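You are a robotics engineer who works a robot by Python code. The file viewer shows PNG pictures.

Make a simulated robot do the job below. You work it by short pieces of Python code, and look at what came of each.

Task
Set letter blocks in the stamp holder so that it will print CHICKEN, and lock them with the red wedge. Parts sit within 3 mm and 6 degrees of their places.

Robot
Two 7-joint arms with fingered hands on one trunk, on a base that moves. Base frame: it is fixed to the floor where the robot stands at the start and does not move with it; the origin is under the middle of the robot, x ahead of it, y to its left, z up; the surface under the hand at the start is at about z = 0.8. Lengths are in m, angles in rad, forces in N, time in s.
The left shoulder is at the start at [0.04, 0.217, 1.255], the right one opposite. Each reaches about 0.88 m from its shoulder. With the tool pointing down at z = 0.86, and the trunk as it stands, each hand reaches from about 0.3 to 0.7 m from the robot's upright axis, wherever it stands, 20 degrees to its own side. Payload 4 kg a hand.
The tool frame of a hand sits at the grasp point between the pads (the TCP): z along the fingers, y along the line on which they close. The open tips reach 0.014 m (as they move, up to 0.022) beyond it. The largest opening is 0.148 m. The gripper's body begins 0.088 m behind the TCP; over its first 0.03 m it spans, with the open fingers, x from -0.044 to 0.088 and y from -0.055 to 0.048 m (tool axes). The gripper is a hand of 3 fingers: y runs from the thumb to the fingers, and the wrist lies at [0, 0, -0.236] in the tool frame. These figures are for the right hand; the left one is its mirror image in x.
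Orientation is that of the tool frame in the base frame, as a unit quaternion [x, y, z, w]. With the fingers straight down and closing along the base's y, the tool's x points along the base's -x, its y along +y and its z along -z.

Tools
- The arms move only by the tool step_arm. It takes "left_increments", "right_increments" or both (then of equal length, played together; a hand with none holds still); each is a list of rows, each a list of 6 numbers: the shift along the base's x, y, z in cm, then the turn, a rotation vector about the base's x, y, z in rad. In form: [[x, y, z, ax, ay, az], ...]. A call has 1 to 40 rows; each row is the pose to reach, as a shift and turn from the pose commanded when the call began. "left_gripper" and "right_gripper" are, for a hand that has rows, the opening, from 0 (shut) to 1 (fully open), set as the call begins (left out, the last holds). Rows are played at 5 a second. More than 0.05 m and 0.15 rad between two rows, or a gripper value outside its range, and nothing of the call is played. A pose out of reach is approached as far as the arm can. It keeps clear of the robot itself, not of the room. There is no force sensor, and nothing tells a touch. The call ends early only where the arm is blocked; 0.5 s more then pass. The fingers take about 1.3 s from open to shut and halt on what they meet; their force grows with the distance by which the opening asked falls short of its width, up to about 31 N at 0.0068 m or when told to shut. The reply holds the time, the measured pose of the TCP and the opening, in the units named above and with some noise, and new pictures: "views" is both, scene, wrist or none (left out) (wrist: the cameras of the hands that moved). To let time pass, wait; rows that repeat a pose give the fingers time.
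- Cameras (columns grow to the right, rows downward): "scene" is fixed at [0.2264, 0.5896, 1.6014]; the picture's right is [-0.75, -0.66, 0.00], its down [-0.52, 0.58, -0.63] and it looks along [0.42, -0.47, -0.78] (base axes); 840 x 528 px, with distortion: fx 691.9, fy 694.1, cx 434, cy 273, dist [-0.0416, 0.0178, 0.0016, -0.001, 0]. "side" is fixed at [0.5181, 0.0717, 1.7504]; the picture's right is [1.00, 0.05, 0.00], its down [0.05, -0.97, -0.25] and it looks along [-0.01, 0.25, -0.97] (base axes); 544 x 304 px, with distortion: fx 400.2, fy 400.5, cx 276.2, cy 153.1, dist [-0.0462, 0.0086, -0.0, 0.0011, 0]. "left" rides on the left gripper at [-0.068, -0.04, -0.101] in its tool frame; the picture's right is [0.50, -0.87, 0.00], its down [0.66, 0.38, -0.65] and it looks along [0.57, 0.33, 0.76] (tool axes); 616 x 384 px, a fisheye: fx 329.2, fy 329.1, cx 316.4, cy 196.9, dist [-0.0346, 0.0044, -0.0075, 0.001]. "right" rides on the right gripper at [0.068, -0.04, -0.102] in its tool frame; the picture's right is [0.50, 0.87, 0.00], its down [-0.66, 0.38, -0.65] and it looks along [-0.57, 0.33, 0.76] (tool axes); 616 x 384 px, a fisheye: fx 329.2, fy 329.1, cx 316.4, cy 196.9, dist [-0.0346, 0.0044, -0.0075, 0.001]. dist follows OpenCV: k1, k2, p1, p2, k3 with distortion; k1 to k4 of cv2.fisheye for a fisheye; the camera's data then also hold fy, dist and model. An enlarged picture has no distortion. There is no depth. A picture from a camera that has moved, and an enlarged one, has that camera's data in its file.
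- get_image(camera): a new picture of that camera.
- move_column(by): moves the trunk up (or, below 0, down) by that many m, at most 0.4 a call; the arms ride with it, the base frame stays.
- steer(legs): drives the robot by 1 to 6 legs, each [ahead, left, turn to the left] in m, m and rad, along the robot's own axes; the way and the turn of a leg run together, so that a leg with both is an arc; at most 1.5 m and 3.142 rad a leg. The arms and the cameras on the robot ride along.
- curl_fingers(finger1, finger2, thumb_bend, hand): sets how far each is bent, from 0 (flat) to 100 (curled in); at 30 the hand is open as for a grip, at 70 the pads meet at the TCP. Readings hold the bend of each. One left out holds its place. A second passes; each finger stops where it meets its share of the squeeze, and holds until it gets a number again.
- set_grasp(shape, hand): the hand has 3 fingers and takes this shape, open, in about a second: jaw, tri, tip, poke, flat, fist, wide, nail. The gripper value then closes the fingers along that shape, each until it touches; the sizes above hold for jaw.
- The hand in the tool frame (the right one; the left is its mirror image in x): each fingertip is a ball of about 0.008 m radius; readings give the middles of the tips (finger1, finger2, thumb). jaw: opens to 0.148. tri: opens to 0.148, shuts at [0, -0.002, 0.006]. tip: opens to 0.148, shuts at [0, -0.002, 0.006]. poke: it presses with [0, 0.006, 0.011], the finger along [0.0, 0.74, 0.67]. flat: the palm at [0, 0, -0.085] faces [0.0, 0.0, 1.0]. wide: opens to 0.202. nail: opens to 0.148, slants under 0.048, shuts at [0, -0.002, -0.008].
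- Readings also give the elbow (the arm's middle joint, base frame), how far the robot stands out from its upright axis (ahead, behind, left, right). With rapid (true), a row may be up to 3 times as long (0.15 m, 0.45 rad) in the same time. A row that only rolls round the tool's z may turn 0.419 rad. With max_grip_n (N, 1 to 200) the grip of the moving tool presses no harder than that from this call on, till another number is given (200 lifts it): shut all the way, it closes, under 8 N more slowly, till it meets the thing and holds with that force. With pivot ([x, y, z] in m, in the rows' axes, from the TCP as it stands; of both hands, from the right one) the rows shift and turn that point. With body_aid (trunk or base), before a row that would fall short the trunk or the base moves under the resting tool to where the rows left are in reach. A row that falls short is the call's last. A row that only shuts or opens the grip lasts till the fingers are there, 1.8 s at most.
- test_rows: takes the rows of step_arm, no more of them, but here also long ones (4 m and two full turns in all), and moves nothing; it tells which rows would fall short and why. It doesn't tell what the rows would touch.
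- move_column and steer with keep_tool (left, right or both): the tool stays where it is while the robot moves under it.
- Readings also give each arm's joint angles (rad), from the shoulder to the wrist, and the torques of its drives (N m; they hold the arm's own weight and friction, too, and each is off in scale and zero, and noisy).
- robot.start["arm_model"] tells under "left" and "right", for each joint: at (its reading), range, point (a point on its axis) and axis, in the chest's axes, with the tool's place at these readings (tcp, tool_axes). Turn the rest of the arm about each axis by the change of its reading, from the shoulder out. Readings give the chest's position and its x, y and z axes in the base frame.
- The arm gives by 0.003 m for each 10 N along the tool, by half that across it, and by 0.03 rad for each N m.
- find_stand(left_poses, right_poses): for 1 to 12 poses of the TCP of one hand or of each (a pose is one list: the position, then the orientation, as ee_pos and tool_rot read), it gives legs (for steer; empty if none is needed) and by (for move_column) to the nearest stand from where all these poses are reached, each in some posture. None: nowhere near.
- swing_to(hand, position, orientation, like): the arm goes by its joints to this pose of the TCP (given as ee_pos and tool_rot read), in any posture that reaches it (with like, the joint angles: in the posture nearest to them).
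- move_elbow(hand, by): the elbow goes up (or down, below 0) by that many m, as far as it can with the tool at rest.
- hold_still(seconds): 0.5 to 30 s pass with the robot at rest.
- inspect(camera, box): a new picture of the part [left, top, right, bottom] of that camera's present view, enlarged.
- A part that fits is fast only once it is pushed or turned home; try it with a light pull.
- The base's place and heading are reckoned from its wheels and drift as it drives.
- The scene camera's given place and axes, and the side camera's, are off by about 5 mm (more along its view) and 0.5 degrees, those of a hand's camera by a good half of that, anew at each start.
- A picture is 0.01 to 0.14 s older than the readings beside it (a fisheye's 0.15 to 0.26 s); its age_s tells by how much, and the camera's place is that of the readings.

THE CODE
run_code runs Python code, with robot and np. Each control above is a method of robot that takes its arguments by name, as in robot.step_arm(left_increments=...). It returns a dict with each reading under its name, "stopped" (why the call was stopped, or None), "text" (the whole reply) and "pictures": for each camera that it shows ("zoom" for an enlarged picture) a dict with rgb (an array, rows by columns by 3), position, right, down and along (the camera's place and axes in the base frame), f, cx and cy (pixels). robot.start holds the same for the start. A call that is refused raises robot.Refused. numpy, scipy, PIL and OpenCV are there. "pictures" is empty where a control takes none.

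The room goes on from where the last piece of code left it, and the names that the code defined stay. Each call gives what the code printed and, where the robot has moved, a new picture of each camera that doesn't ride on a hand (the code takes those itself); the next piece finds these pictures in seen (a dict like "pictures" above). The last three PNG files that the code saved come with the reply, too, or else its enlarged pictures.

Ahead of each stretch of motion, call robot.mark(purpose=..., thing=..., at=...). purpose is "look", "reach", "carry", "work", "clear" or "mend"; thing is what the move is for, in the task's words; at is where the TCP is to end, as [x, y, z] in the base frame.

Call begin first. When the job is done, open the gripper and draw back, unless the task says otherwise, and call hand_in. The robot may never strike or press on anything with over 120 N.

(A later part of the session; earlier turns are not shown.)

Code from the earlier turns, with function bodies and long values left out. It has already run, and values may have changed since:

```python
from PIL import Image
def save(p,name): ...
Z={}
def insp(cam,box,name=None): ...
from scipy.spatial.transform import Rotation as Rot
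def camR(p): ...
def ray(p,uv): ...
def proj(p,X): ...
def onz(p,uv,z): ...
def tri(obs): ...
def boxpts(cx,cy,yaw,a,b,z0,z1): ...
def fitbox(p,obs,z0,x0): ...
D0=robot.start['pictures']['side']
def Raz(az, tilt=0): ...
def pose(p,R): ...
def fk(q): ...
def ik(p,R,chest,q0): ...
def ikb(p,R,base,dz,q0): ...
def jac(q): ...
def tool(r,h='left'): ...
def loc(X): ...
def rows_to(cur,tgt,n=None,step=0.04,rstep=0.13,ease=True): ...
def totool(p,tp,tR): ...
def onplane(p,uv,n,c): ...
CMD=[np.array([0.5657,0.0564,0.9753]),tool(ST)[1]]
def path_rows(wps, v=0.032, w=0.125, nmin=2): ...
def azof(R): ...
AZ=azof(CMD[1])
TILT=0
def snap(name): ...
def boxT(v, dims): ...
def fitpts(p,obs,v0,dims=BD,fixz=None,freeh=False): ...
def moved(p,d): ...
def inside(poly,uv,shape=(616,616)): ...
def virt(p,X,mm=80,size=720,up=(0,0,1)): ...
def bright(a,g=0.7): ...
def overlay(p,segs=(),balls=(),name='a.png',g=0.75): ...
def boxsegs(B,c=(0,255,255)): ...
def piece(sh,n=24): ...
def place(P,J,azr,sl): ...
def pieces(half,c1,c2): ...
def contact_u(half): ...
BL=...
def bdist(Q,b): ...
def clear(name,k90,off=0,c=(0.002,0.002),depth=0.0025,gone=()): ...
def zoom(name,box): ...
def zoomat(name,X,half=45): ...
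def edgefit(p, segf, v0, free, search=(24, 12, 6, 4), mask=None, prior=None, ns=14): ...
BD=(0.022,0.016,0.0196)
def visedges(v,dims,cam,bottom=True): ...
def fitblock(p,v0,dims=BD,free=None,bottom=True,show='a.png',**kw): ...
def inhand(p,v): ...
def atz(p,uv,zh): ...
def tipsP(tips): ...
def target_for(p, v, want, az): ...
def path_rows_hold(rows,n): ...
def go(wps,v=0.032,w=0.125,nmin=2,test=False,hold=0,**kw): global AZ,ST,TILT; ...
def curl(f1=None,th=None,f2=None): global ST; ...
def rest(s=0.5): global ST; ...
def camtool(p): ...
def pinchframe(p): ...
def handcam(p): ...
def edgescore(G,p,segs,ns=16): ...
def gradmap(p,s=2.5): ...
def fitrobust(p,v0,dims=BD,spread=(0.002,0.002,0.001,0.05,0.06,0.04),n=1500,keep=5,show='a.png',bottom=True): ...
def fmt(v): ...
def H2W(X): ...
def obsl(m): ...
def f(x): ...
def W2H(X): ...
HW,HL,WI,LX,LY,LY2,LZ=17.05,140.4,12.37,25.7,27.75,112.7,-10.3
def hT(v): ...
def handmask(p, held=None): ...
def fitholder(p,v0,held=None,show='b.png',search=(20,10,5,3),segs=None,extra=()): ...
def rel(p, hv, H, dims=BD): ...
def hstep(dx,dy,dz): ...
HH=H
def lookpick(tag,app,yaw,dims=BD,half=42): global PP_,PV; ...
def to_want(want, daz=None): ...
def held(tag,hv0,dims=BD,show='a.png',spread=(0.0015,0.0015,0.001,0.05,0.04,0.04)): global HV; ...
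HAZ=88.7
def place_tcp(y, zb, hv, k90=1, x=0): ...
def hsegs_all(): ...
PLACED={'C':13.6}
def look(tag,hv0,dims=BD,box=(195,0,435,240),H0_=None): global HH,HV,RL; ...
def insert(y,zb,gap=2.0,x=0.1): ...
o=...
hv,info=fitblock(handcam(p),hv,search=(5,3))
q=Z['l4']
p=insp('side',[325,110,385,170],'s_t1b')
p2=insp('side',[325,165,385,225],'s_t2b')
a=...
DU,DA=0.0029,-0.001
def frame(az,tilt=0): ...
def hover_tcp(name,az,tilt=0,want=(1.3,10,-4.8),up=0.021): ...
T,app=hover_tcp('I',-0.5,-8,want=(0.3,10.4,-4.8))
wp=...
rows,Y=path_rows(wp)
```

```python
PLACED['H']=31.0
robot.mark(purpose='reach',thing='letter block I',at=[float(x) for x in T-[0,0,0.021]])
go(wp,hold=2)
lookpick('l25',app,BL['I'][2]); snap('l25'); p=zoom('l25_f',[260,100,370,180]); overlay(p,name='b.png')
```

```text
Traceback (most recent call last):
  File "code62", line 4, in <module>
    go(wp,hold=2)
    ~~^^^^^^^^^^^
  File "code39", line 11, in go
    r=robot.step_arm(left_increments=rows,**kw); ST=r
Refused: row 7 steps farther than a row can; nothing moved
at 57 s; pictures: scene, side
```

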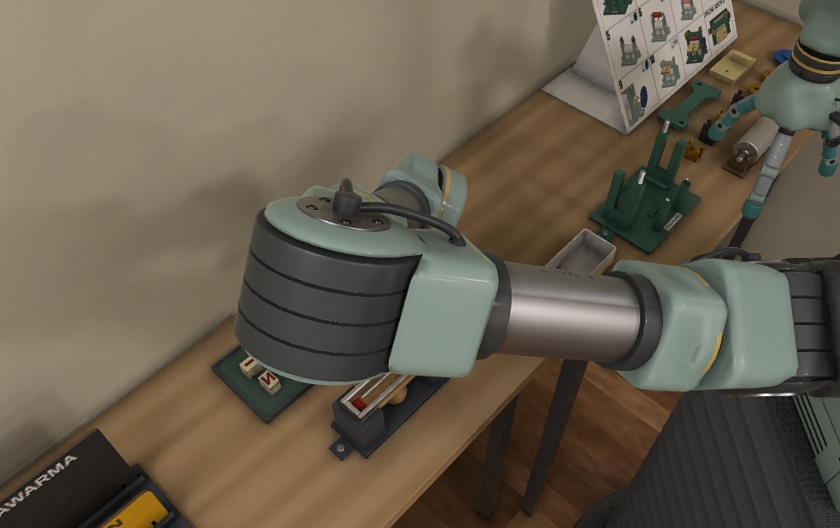

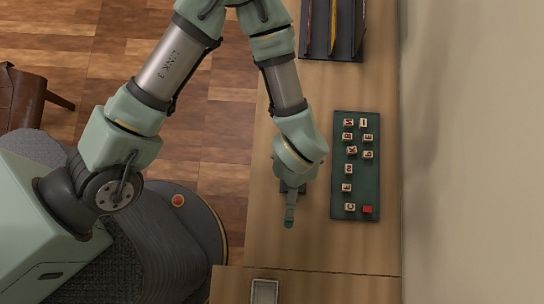

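```python
_pr=path_rows
def path_rows(wps,v=0.032,w=0.125,nmin=2):
    while True:
        rows,Y=_pr(wps,v,w,nmin); A=np.array([[0]*6]+rows); R=Rot.from_rotvec(A[:,3:])
        if (R[1:]*R[:-1].inv()).magnitude().max()<0.147 and np.linalg.norm(np.diff(A[:,:3],axis=0),axis=1).max()<4.8: return rows,Y
        v*=0.96; w*=0.96
go(wp,hold=2)
lookpick('l25',app,BL['I'][2]); snap('l25'); p=zoom('l25_f',[260,100,370,180]); overlay(p,name='b.png')
```

```text
rows 22 stopped None t 61.1 pos [0.7032 0.3952 0.8508] err mm [-1.1  1.7 -1.4] rot err deg [0.07 0.29 0.25] q [ 0.6   2.   -1.29  1.65 -1.52  0.95 -0.86] elbow [0.442, 0.4589, 1.2416]
block [0.7141 0.3925 0.8272 1.5484] 88.72 {'n': 98, 'inl': 95, 'med': 0.4} in hand (array([ -2.  ,   9.5 , -25.81]), -0.89, array([0.21, 7.76]))
at 61 s; pictures: scene, side, a.png, l25.png, b.png
```

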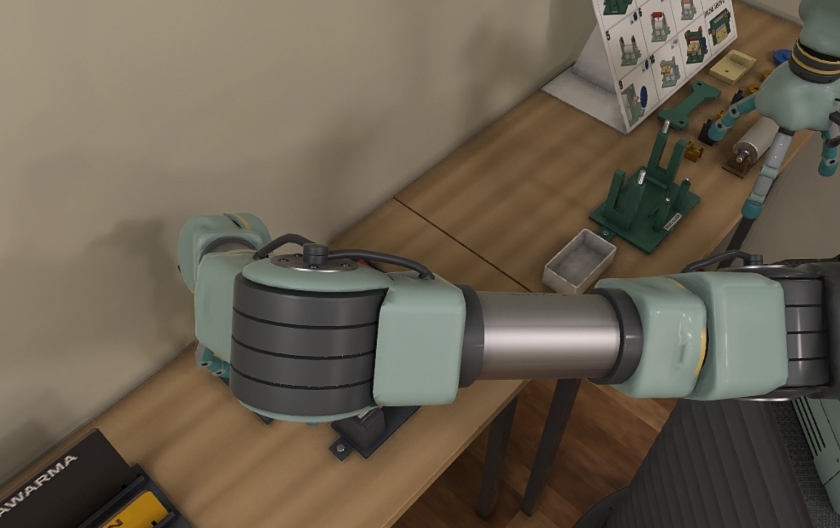

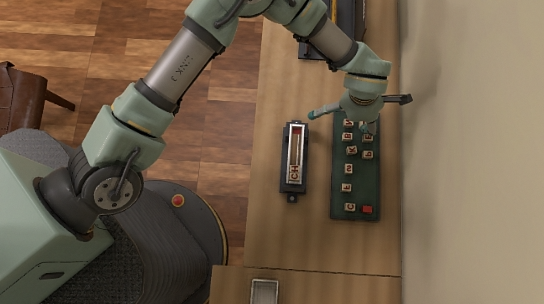

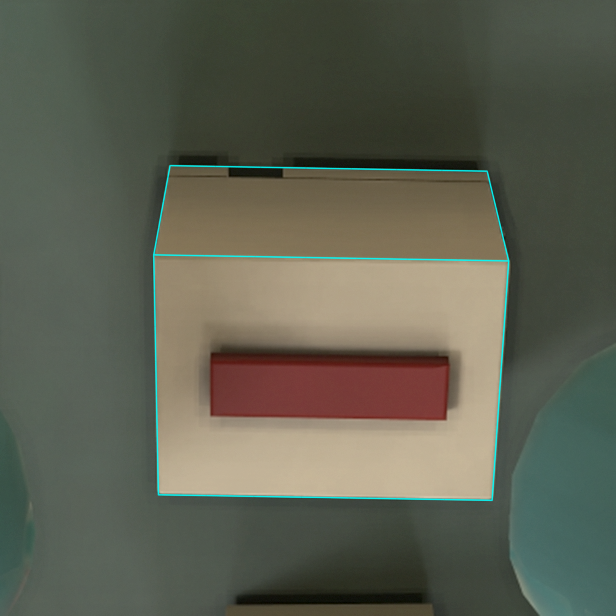

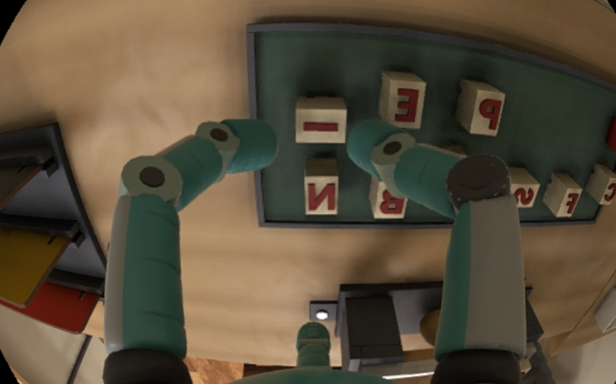

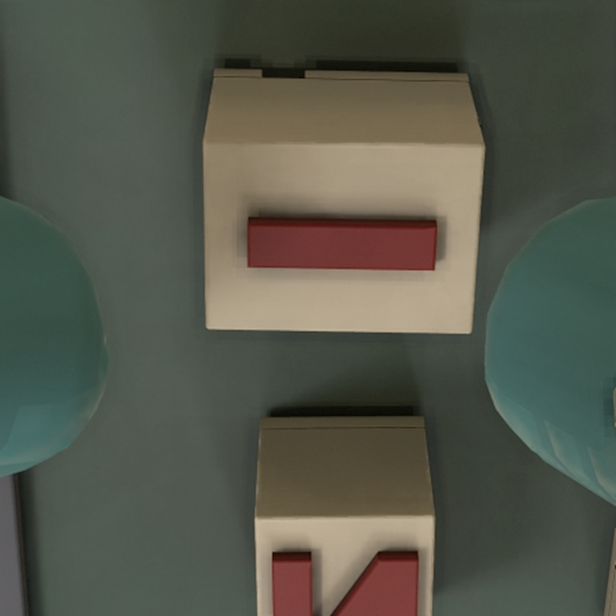

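```python
T,az=to_want((0.0,10.4,-5.2)); print(T-CMD[0],az)
go([(T+[0,0,0.014],az,TILT,2),(T,az,TILT)],v=0.007,hold=1)
lookpick('l26',PV[:3],PV[3]); snap('l26')
```

```text
[ 0.0019 -0.0018 -0.0205] -1.3900000000000001
rows 8 stopped None t 63.3 pos [0.7045 0.3927 0.8318] err mm [-1.7  0.9  0.1] rot err deg [0.1 0.4 0.3] q [ 0.64  1.95 -1.34  1.63 -1.55  0.93 -0.84] elbow [0.4495, 0.458, 1.2293]
block [0.7149 0.3926 0.8278 1.5454] 88.55 {'n': 98, 'inl': 97, 'med': 0.28} in hand (array([ 0.23, 10.58, -6.01]), -0.18, array([0.03, 7.69]))
at 63 s; pictures: scene, side, a.png, l26.png
```

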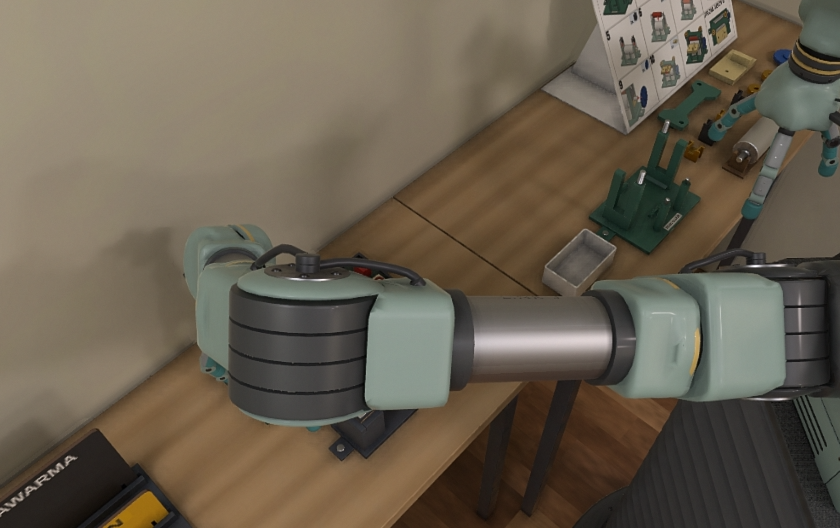

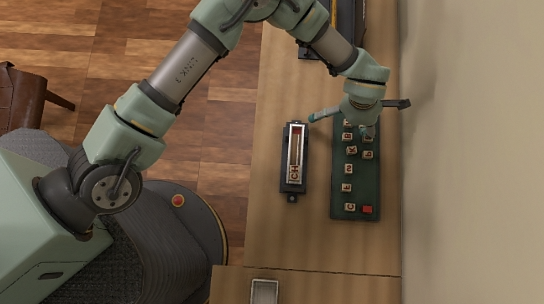

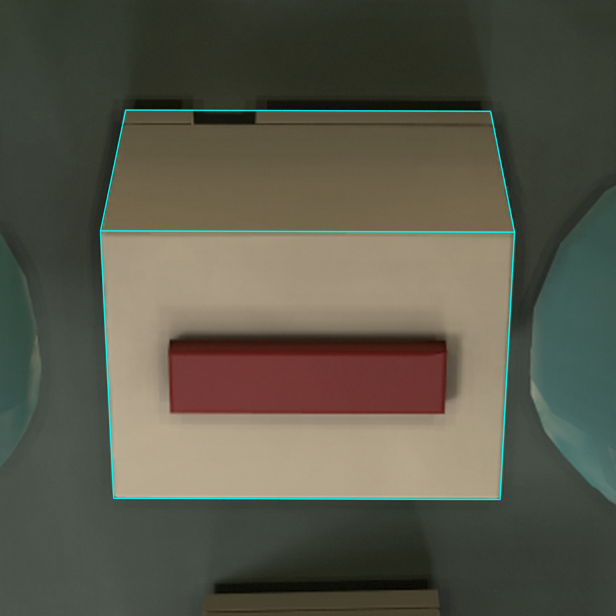

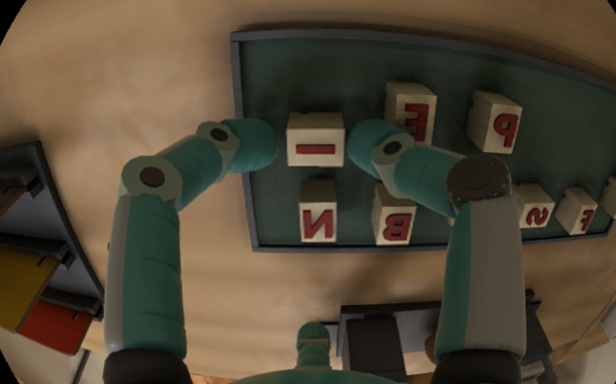

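```python
curl(f1=64.3,th=64.3)
held('l27',[0.0013,0.0095,-0.005,-0.04,-0.13,0])
```

```text
curl None [64.0, 4.0, 63.0] [[16.2, 8.4, -5.8], [-17.1, 10.0, -6.1]] 64.6
in hand pos mm [ 1.41  8.39 -5.57] yaw -2.01 tilt [-7.48  1.63] {'n': 81, 'inl': 74, 'med': 0.24}
at 65 s; pictures: scene, side, a.png
```

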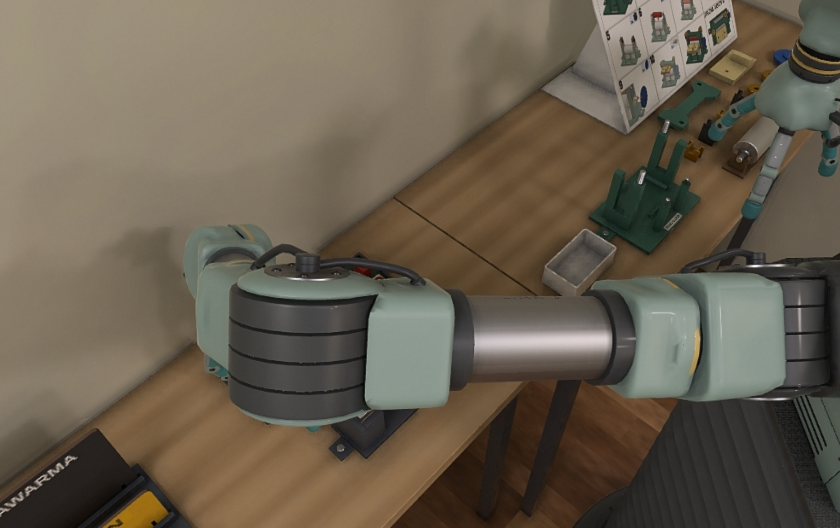

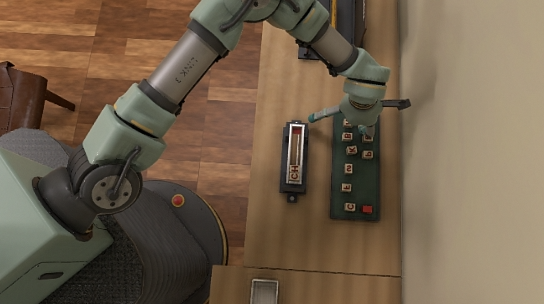

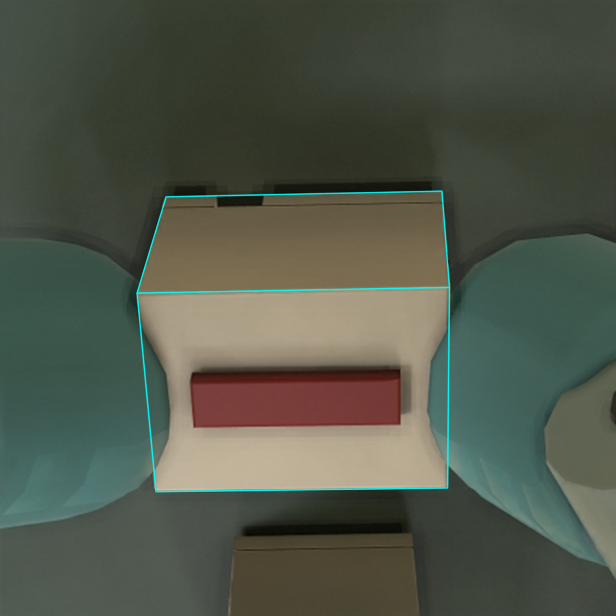

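```python
RHz=Rot.from_euler('z',HAZ-90,degrees=True); DZ=0.0014
def blkoff(az,tilt,h): return frame(az,tilt).T@(np.array(h)+[DA,DU,0])
REFS=[(np.array([0.5517,0.2305,0.8985]),86.1,0,[1.35,8.78,-5.02],[-1.18,17.04-0.8,23.25]),(np.array([0.5526,0.2498,0.897]),85.73,0,[0.96,7.75,-3.76],[0.7,35.6-0.8,21.97]),(np.array([0.5517,0.2445,0.8885]),85.24,0,[0.86,7.88,-3.67],[-0.3,29.5-0.8,14.15])]
def horigin(refs): return np.array([c+blkoff(a,t,np.array(h)/1000)-RHz.apply(np.array(r)/1000) for c,a,t,h,r in refs])
print(horigin(REFS))
def place_tcp(y,zb,hv,k90=1,x=0,tilt=0):
    az=HAZ+0.1+np.degrees(hv[3])+90*(k90-1)
    return horigin(REFS).mean(0)+RHz.apply(np.array([x,y,zb+19.6])/1000)-blkoff(az,tilt,hv[:3]),az
T,az=place_tcp(52.5,4.5,HV,k90=-1,tilt=-7.5); print(T,az)
wp=[(CMD[0]+[0,0,0.03],AZ,-8,2),([0.695,0.388,0.905],-8,-8),([0.62,0.34,0.925],-50,-8),(T+[0.004,0.004,0.018],az+3,-7.5),(T,az,-7.5,2.5)]
go(wp,test=True)
```

```text
[[0.553  0.2259 0.8702]
 [0.5519 0.2256 0.8713]
 [0.5524 0.2265 0.8707]]
[0.5539 0.2904 0.8989] -93.21483022903973
20 every row is in reach
left fingertips at the last pose, as now bent (base frame): [[0.569, 0.28, 0.894], [0.559, 0.401, 0.896], [0.535, 0.281, 0.894]]
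at 65 s; pictures: scene, side
```

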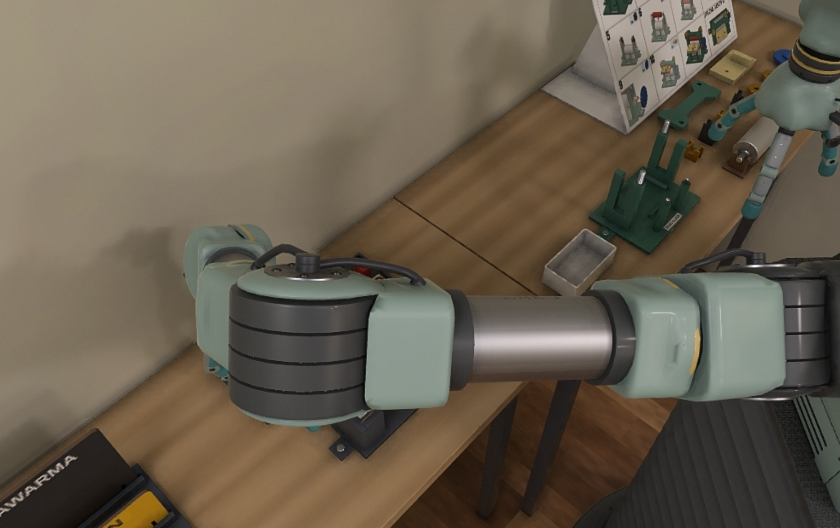

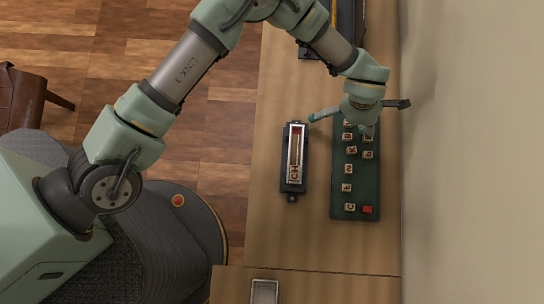

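```python
robot.mark(purpose='carry',thing='letter block I',at=[float(x) for x in T+[0,-0.007,-0.012]])
go(wp,hold=2)
look('l28',HV,box=(180,0,450,270),H0_=np.array([0.552,0.2285,0.871,-0.023]));
```

```text
rows 22 stopped None t 69.2 pos [0.5526 0.291  0.8993] err mm [-1.3  0.6  0.4] rot err deg [-0.18  0.26  0.09] q [ 0.72  2.22 -1.26  2.23 -1.56  1.02 -2.16] elbow [0.3786, 0.4769, 1.2903]
in hand pos mm [ 1.24  8.09 -5.63] yaw -2.21 tilt [-7.75 -0.31] {'n': 79, 'inl': 60, 'med': 0.52}
holder [ 0.5514  0.2254  0.8715 -0.0274] {'n': 183, 'inl': 166, 'med': 0.38}
{'top': array([-1.14, 54.4 , 24.19]), 'bot': array([-1.21, 54.42,  4.59]), 'yaw': np.float64(0.62), 'lean': array([ 0.2 , -0.07])}
at 69 s; pictures: scene, side, a.png, b.png
```

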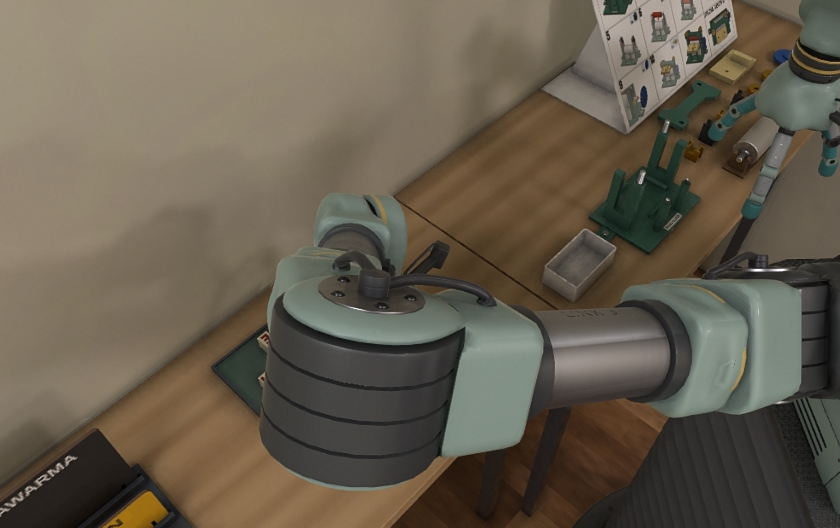

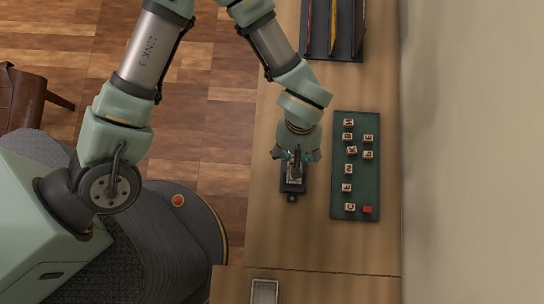

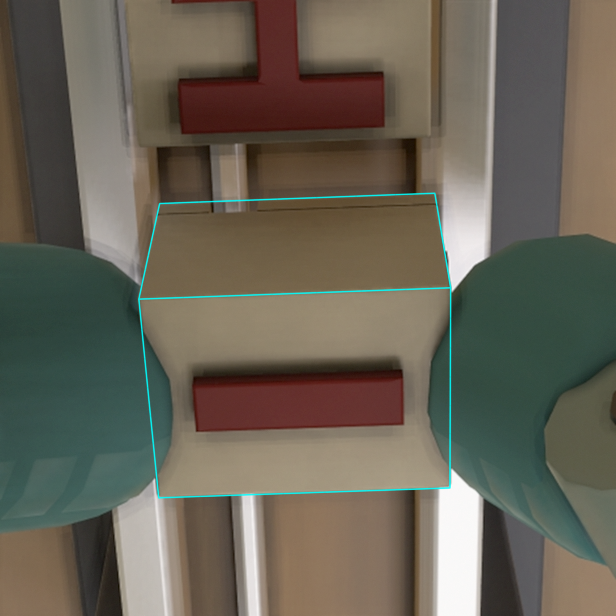

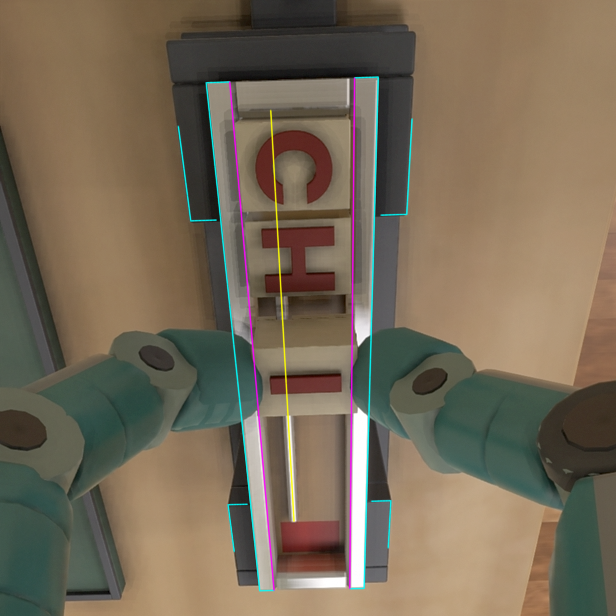

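```python
def fitplaced(p,y,H=None,z=10.4,show=None):
    H=HH if H is None else H; T=hT(H); v0=np.r_[T((0,y,z)),H[3]]
    def segf(v): B=boxT(v,BD); k=[(1,1,'t'),(1,-1,'t'),(-1,-1,'t'),(-1,1,'t')]; return [(B(k[i]),B(k[(i+1)%4])) for i in range(4)]
    v,info=edgefit(p,segf,v0,[0,1,3],search=(6,4,3)); loc=Rot.from_euler('z',-H[3]).apply(v[:3]-H[:3])*1000
    return loc.round(2),round(float(np.degrees(v[3]-H[3])),1),info
for y in (13.4,31): print(fitplaced(Z['l28_h'],y))
insert(45.6,-7.8,gap=4.5)
look('l29',HV,box=(180,0,450,270));
for y in (13.4,29.6): print(fitplaced(Z['l29_h'],y))
```

```text
(array([-0.02, 14.28, 10.4 ]), -0.1, {'n': 56, 'inl': 56, 'med': 0.38})
(array([-0.31, 30.97, 10.4 ]), 0.6, {'n': 56, 'inl': 35, 'med': 0.45})
rows 10 stopped None t 71.6 pos [0.5534 0.2832 0.887 ] err mm [-1.5  1.6  0.5] rot err deg [ 0.15 -0.11  0.1 ] q [ 0.71  2.18 -1.26  2.24 -1.61  1.   -2.1 ] elbow [0.3926, 0.4757, 1.28]
in hand pos mm [ 2.19  7.96 -5.85] yaw 0.47 tilt [-9.23 -4.18] {'n': 74, 'inl': 54, 'med': 0.64}
holder [ 0.5523  0.2257  0.8729 -0.0267] {'n': 156, 'inl': 156, 'med': 0.6}
{'top': array([ 1.52, 47.28,  9.73]), 'bot': array([ 3.03, 47.89, -9.8 ]), 'yaw': np.float64(-2.46), 'lean': array([-4.4 , -1.79])}
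(array([ 0.09, 13.45, 10.4 ]), 0.2, {'n': 56, 'inl': 42, 'med': 0.24})
(array([-0.27, 30.18, 10.4 ]), 0.3, {'n': 56, 'inl': 41, 'med': 0.39})
at 72 s; pictures: scene, side, a.png, b.png
```

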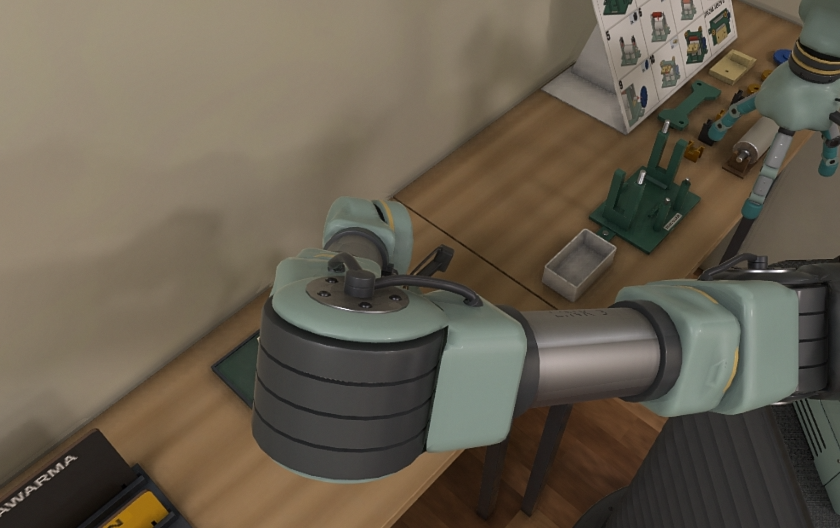

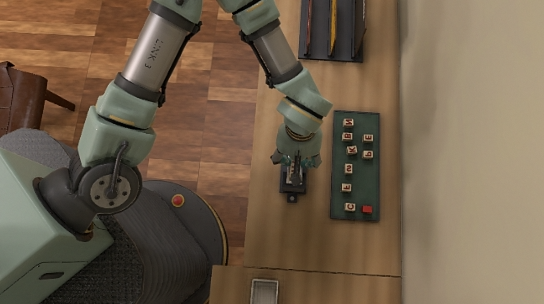

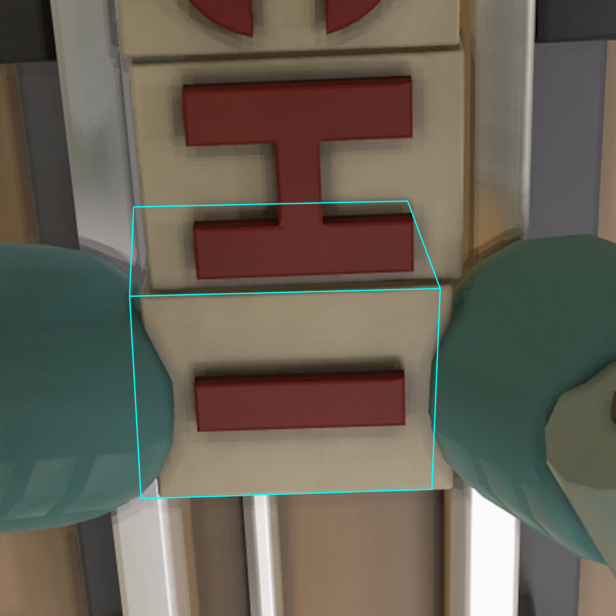

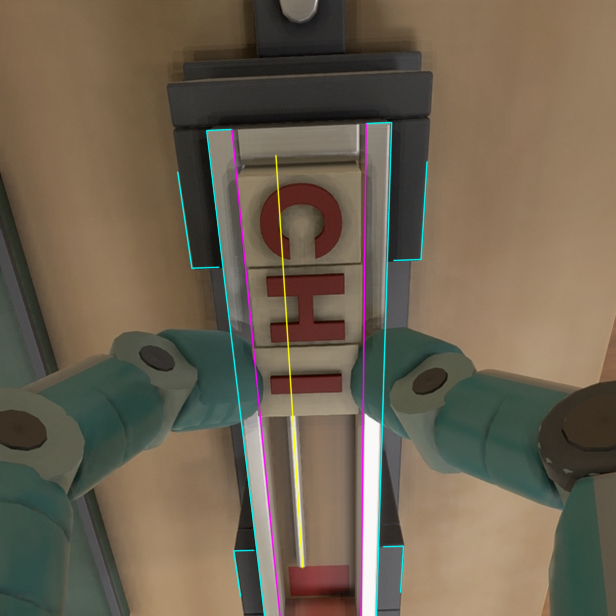

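```python
robot.mark(purpose='clear',thing='letter block I',at=[float(x) for x in CMD[0]+[0,0,0.025]])
curl(f1=61,th=61)
p=zoom('l30_c',[250,50,380,190]); overlay(p,name='a.png')
p=zoom('l30_h',(180,0,450,270)); PLACED.update(H=29.8,I=46); T_=hT(HH)
HH,info=fitholder(p,HH,held=[(boxT(np.r_[T_((0,y,9.3)),HH[3]],(0.021,0.015,0.009)),p) for y in PLACED.values()]); print(HH,info)
for y in (13.6,29.8,46): print(fitplaced(p,y))
```

```text
curl None [61.0, 4.0, 61.0] [[22.3, 13.1, -5.5], [-21.4, 12.5, -5.1]] 72.6
[ 0.5523  0.2258  0.8727 -0.0266] {'n': 163, 'inl': 163, 'med': 0.57}
(array([ 0.12, 13.3 , 10.4 ]), 0.1, {'n': 56, 'inl': 42, 'med': 0.24})
(array([-0.25, 29.81, 10.4 ]), 0.2, {'n': 56, 'inl': 45, 'med': 0.29})
(array([ 0.21, 46.07, 10.4 ]), -0.7, {'n': 56, 'inl': 48, 'med': 0.41})
at 73 s; pictures: scene, side, a.png, b.png
```

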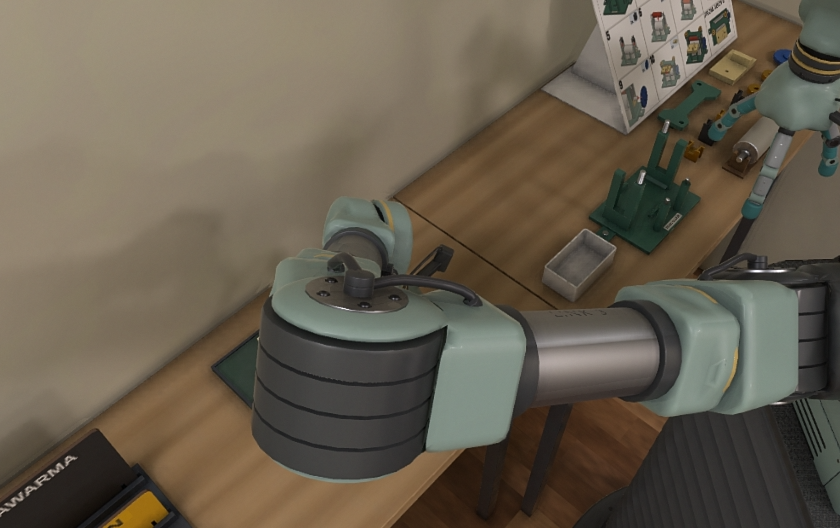

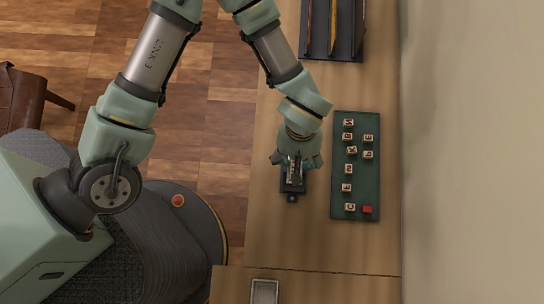

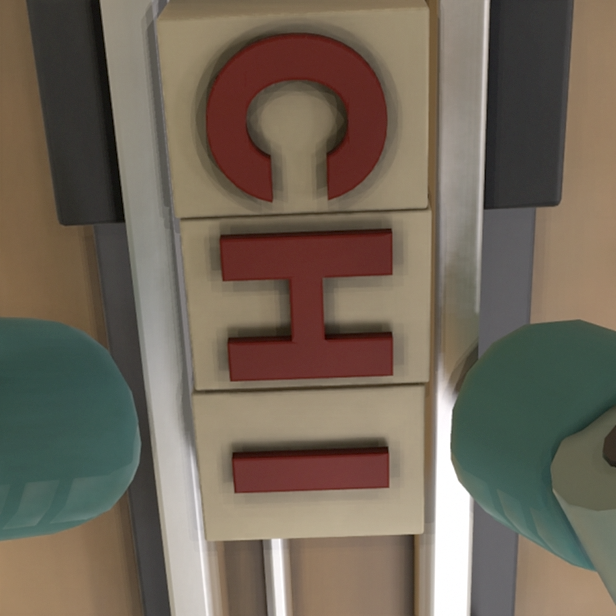

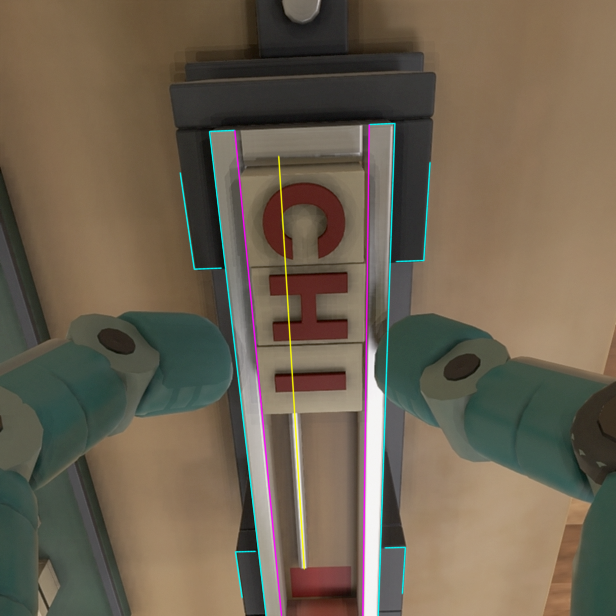

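```python
T,app=hover_tcp('C1',-3,0,want=(1.3,8.3,-4.8)); print(T,app)
wp=[(CMD[0]+[0,0,0.028],AZ,TILT,2),([0.60,0.235,0.922],-55,-4),([0.655,0.19,0.912],-10,0),([T[0]-0.001,T[1],0.885],-3,0),(T,-3,0,2)]
rows,Y=path_rows(wp)
for y in Y[-7:]:
    M=frame(y[3],y[4]); print(y.round(3),'idle',(y[:3]+M.T@[0,-0.109,0.002]).round(3))
robot.mark(purpose='reach',thing='second letter block C',at=[float(x) for x in T-[0,0,0.021]])
go(wp); curl(f1=62.9,th=62.9)
lookpick('l31',app,BL['C1'][2]); snap('l31'); p=zoom('l31_f',[260,100,370,180]); overlay(p,name='b.png')
```

```text
[0.6731 0.1832 0.8541] [0.6812 0.1841 0.828 ]
[  0.636   0.202   0.917 -22.593  -0.55 ] idle [0.535 0.244 0.918]
[  0.645   0.196   0.915 -16.273  -0.149] idle [0.54  0.227 0.917]
[  0.655   0.19    0.912 -10.023  -0.   ] idle [0.548 0.209 0.914]
[ 0.671  0.183  0.888 -3.218  0.   ] idle [0.563 0.19  0.89 ]
[ 0.673  0.183  0.87  -3.     0.   ] idle [0.564 0.189 0.872]
[ 0.673  0.183  0.859 -3.     0.   ] idle [0.564 0.189 0.861]
[ 0.673  0.183  0.854 -3.     0.   ] idle [0.564 0.189 0.856]
rows 20 stopped None t 77.6 pos [0.6742 0.183  0.8527] err mm [ 1.1 -0.2 -1.4] rot err deg [-0.05  0.22 -0.18] q [ 0.21  1.65 -0.44  1.87 -2.03  1.58 -0.48] elbow [0.5163, 0.407, 1.1566]
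curl None [62.0, 4.0, 62.0] [[19.4, 12.0, -5.8], [-20.0, 11.1, -6.2]] 78.4
block [ 0.6818  0.1842  0.8282 -0.0579] -3.32 {'n': 94, 'inl': 93, 'med': 0.46} in hand (array([  3.03,   9.72, -24.95]), 89.86, array([-0.1 , -0.32]))
at 78 s; pictures: scene, side, a.png, l31.png, b.png
```

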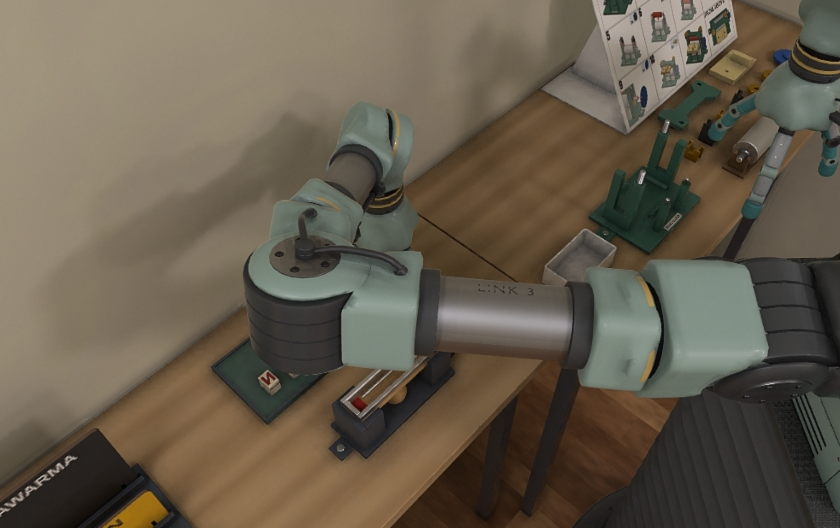

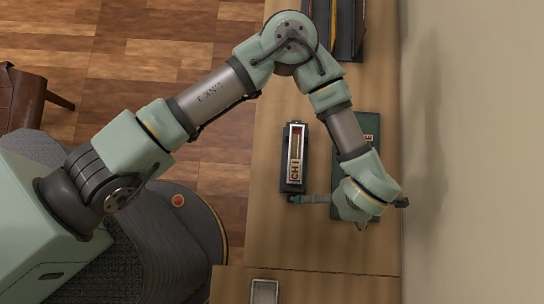

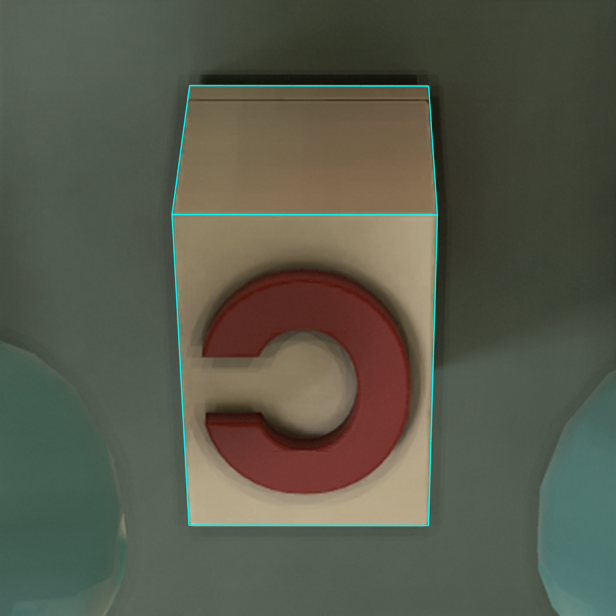

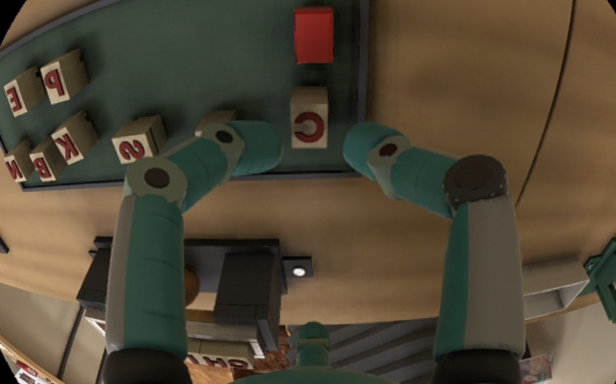

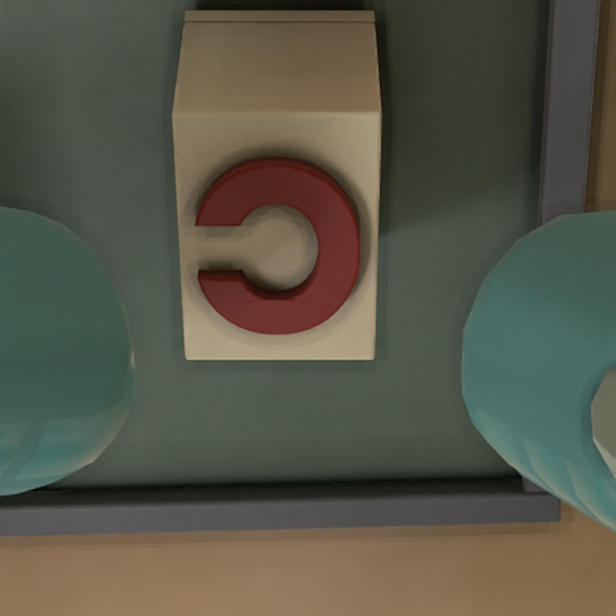

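```python
T,az=to_want((1.4,8.3,-5.0),daz=-0.14); print(T-CMD[0],az)
go([(T+[0,0,0.013],az,TILT,2),(T,az,TILT)],v=0.007,hold=1)
lookpick('l32',PV[:3],PV[3]); snap('l32')
```

```text
[ 0.0014  0.0015 -0.02  ] -3.14
rows 7 stopped None t 80.0 pos [0.6749 0.1855 0.8342] err mm [0.4 0.8 0.1] rot err deg [-0.05  0.22 -0.04] q [ 0.2   1.64 -0.47  1.85 -2.03  1.53 -0.47] elbow [0.5178, 0.4078, 1.1505]
block [ 0.6825  0.1854  0.8269 -0.0546] -3.13 {'n': 98, 'inl': 98, 'med': 0.76} in hand (array([ 0.21,  8.37, -7.92]), 89.98, array([ 0.01, -0.17]))
at 80 s; pictures: scene, side, a.png, l32.png
```

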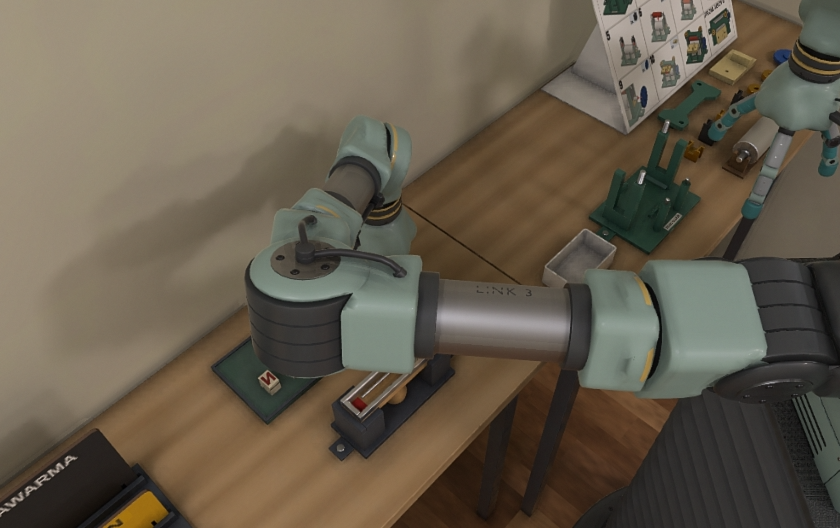

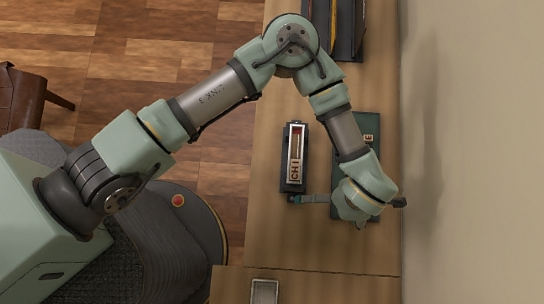

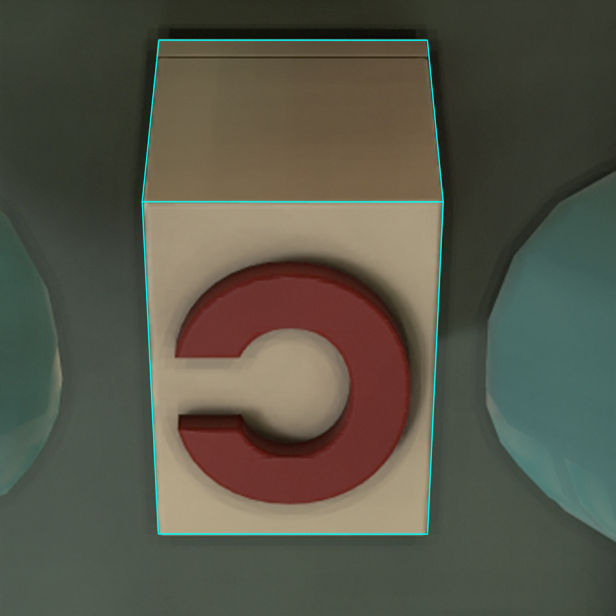

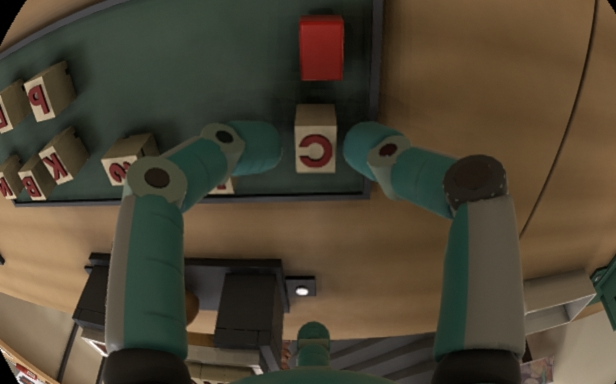

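```python
tp,M=pinchframe(PP_)
go([(CMD[0]+M.T@np.array([-0.0008,0,-0.0022]),AZ)],nmin=1)
curl(f1=66.2,th=66.2)
SD=(0.016,0.022,0.0196)
held('l33',[0.0013,0.007,-0.005,-0.03,0,0],dims=SD)
```

```text
rows 1 stopped None t 80.6 pos [0.6739 0.1852 0.8324] err mm [-0.5  1.3  0.5] rot err deg [-0.05  0.22 -0.04] q [ 0.19  1.63 -0.47  1.85 -2.04  1.54 -0.47] elbow [0.5166, 0.4089, 1.1502]
curl None [66.0, 4.0, 66.0] [[14.0, 6.0, -6.2], [-14.2, 7.8, -5.3]] 81.7
in hand pos mm [ 1.73  6.89 -4.55] yaw -6.24 tilt [ 0.2  -0.25] {'n': 88, 'inl': 77, 'med': 0.21}
at 82 s; pictures: scene, side, a.png
```

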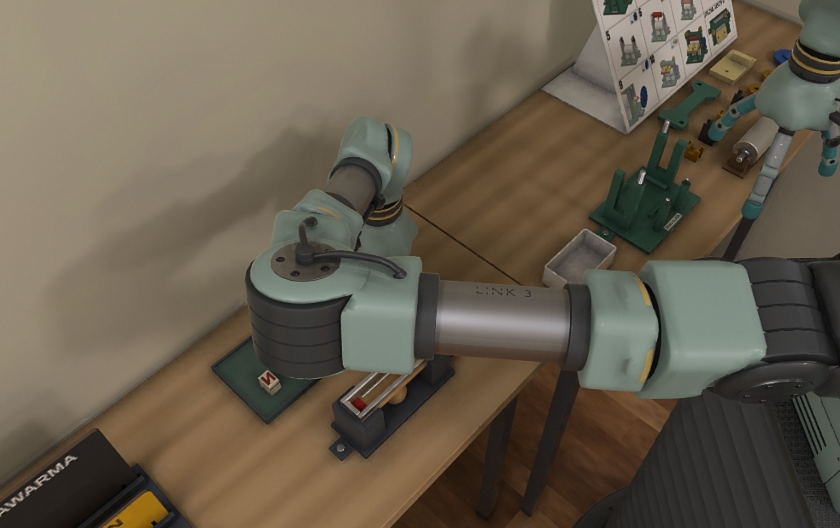

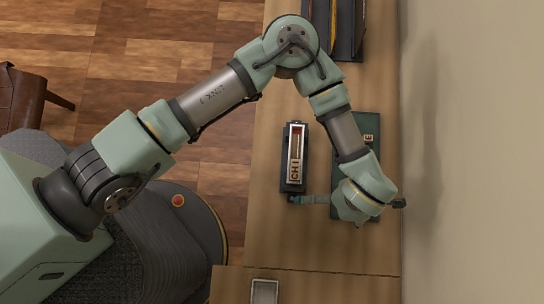

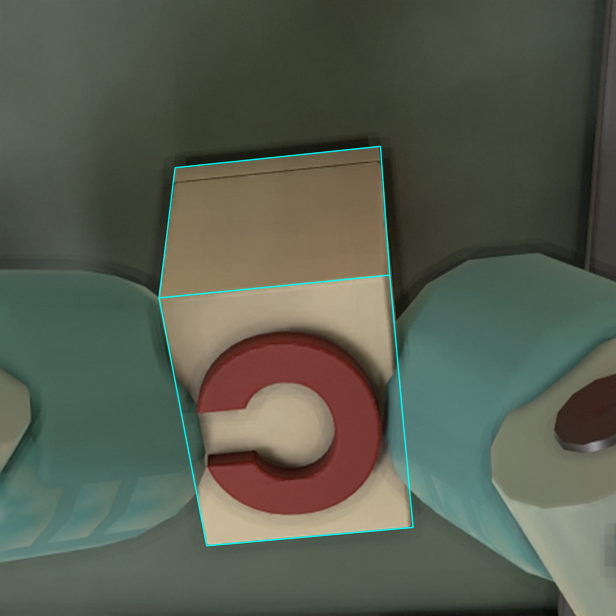

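```python
T,az=place_tcp(88,4.5,HV,k90=0); print(T,az)
wp=[(CMD[0]+[0,0,0.03],AZ,0,2),([0.665,0.192,0.905],-4,0),([0.585,0.29,0.922],az,0),(T+[0.002,-0.001,0.015],az,0),(T,az,0,2)]
robot.mark(purpose='carry',thing='second letter block C',at=[float(x) for x in T-[0,0,0.012]])
go(wp,hold=2)
look('l34',HV,dims=SD,box=(120,0,500,300),H0_=np.array([0.549,0.2255,0.8715,-0.025]));
```

```text
[0.5446 0.3145 0.8994] -7.44097437456989
rows 15 stopped None t 85.5 pos [0.5439 0.3145 0.9007] err mm [-0.7 -0.   1.3] rot err deg [ 0.31  0.18 -0.07] q [ 0.68  2.24 -1.24  2.28 -1.72  1.1  -0.57] elbow [0.3744, 0.4739, 1.2977]
in hand pos mm [ 1.64  6.62 -5.  ] yaw -6.41 tilt [ 0.16 -1.14] {'n': 86, 'inl': 72, 'med': 0.55}
holder [ 0.5496  0.2256  0.8698 -0.0233] {'n': 92, 'inl': 90, 'med': 0.28}
{'top': array([-2.26, 89.14, 24.9 ]), 'bot': array([-2.27, 89.59,  5.3 ]), 'yaw': np.float64(90.26), 'lean': array([ 0.04, -1.32])}
at 85 s; pictures: scene, side, a.png, b.png
```

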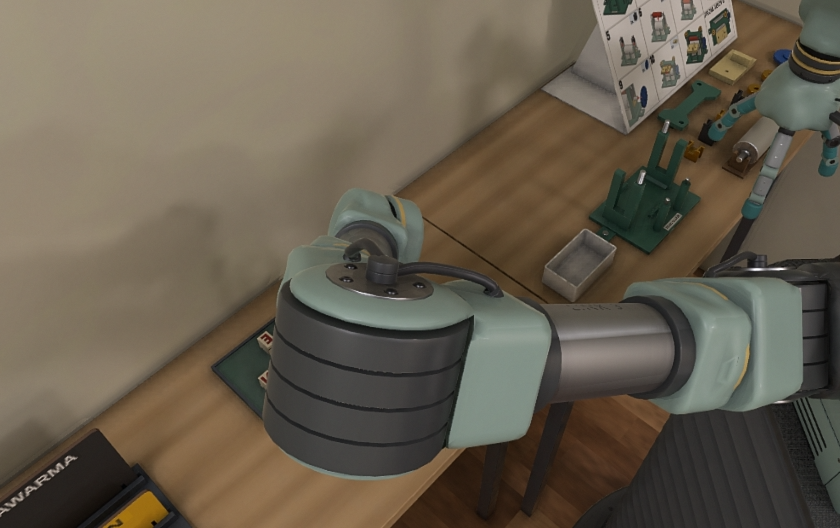

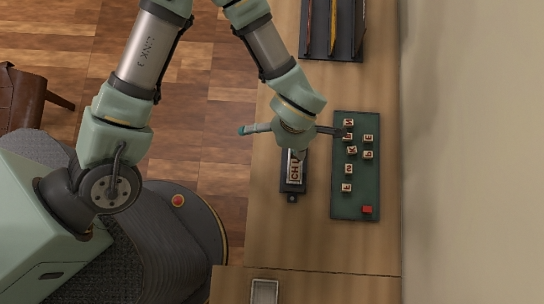

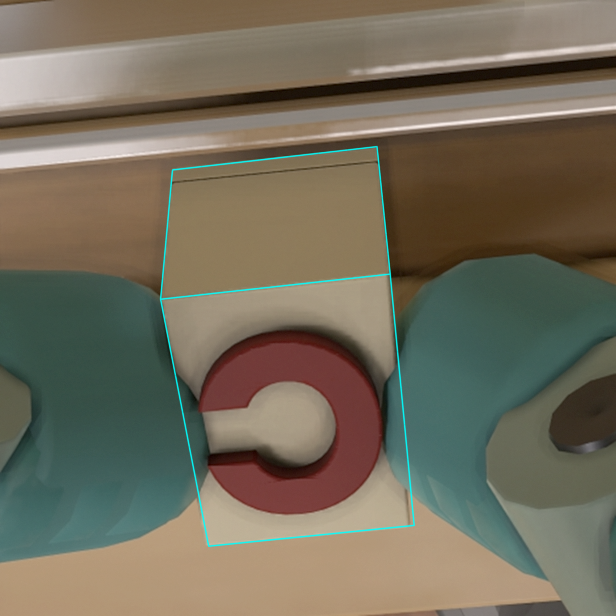

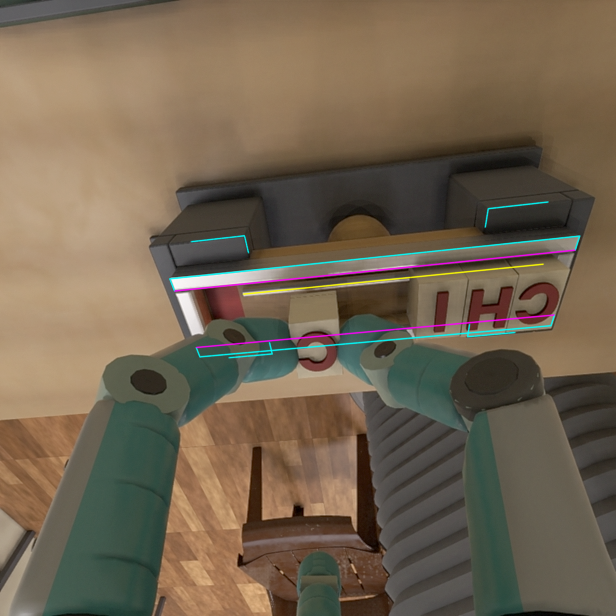

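```python
T_=hT(HH); p=zoomat('l34_i',T_((0,40,8)),55)
for y in (46.1,29.8):
    v0=np.r_[T_((0,y,10)),HH[3]]
    def segf(v): B=boxT(v,BD); return [(B((1,1,'t')),B((1,-1,'t'))),(B((1,-1,'t')),B((-1,-1,'t'))),(B((-1,1,'t')),B((1,1,'t'))),(B((-1,-1,'t')),B((-1,1,'t')))]
    m=handmask(p)
    v,info=edgefit(p,segf,v0,[0,1,2,3],search=(14,7,4),mask=lambda uv,X: not m[int(uv[1]),int(uv[0])]); print((Rot.from_euler('z',-HH[3]).apply(v[:3]-HH[:3])*1000).round(2),info)
    if y>40: sg=segf(v)
ex=[(T_((s,0,0)),T_((s,HL,0)),(255,0,255)) for s in (HW,WI,-WI)]+[(T_((5,5.4,-7.5)),T_((5,117.85,-7.5)),(255,255,0))]
overlay(p,sg+segf(v)+ex,name='a.png')
p=zoom('l34_w',[260,55,370,165]); tp,M=pinchframe(p); B=boxT(HV,SD); 
overlay(p,ex+[(T_((11.6,0,-0.9)),T_((11.6,HL,-0.9)),(0,255,0)),(T_((-11.6,0,-10.4)),T_((-11.6,HL,-10.4)),(0,255,0))],name='b.png')
```

```text
[-1.  45.8  9.4] {'n': 48, 'inl': 48, 'med': 0.12}
[-2.46 29.32  7.91] {'n': 50, 'inl': 39, 'med': 0.23}
at 85 s; pictures: a.png, b.png
```

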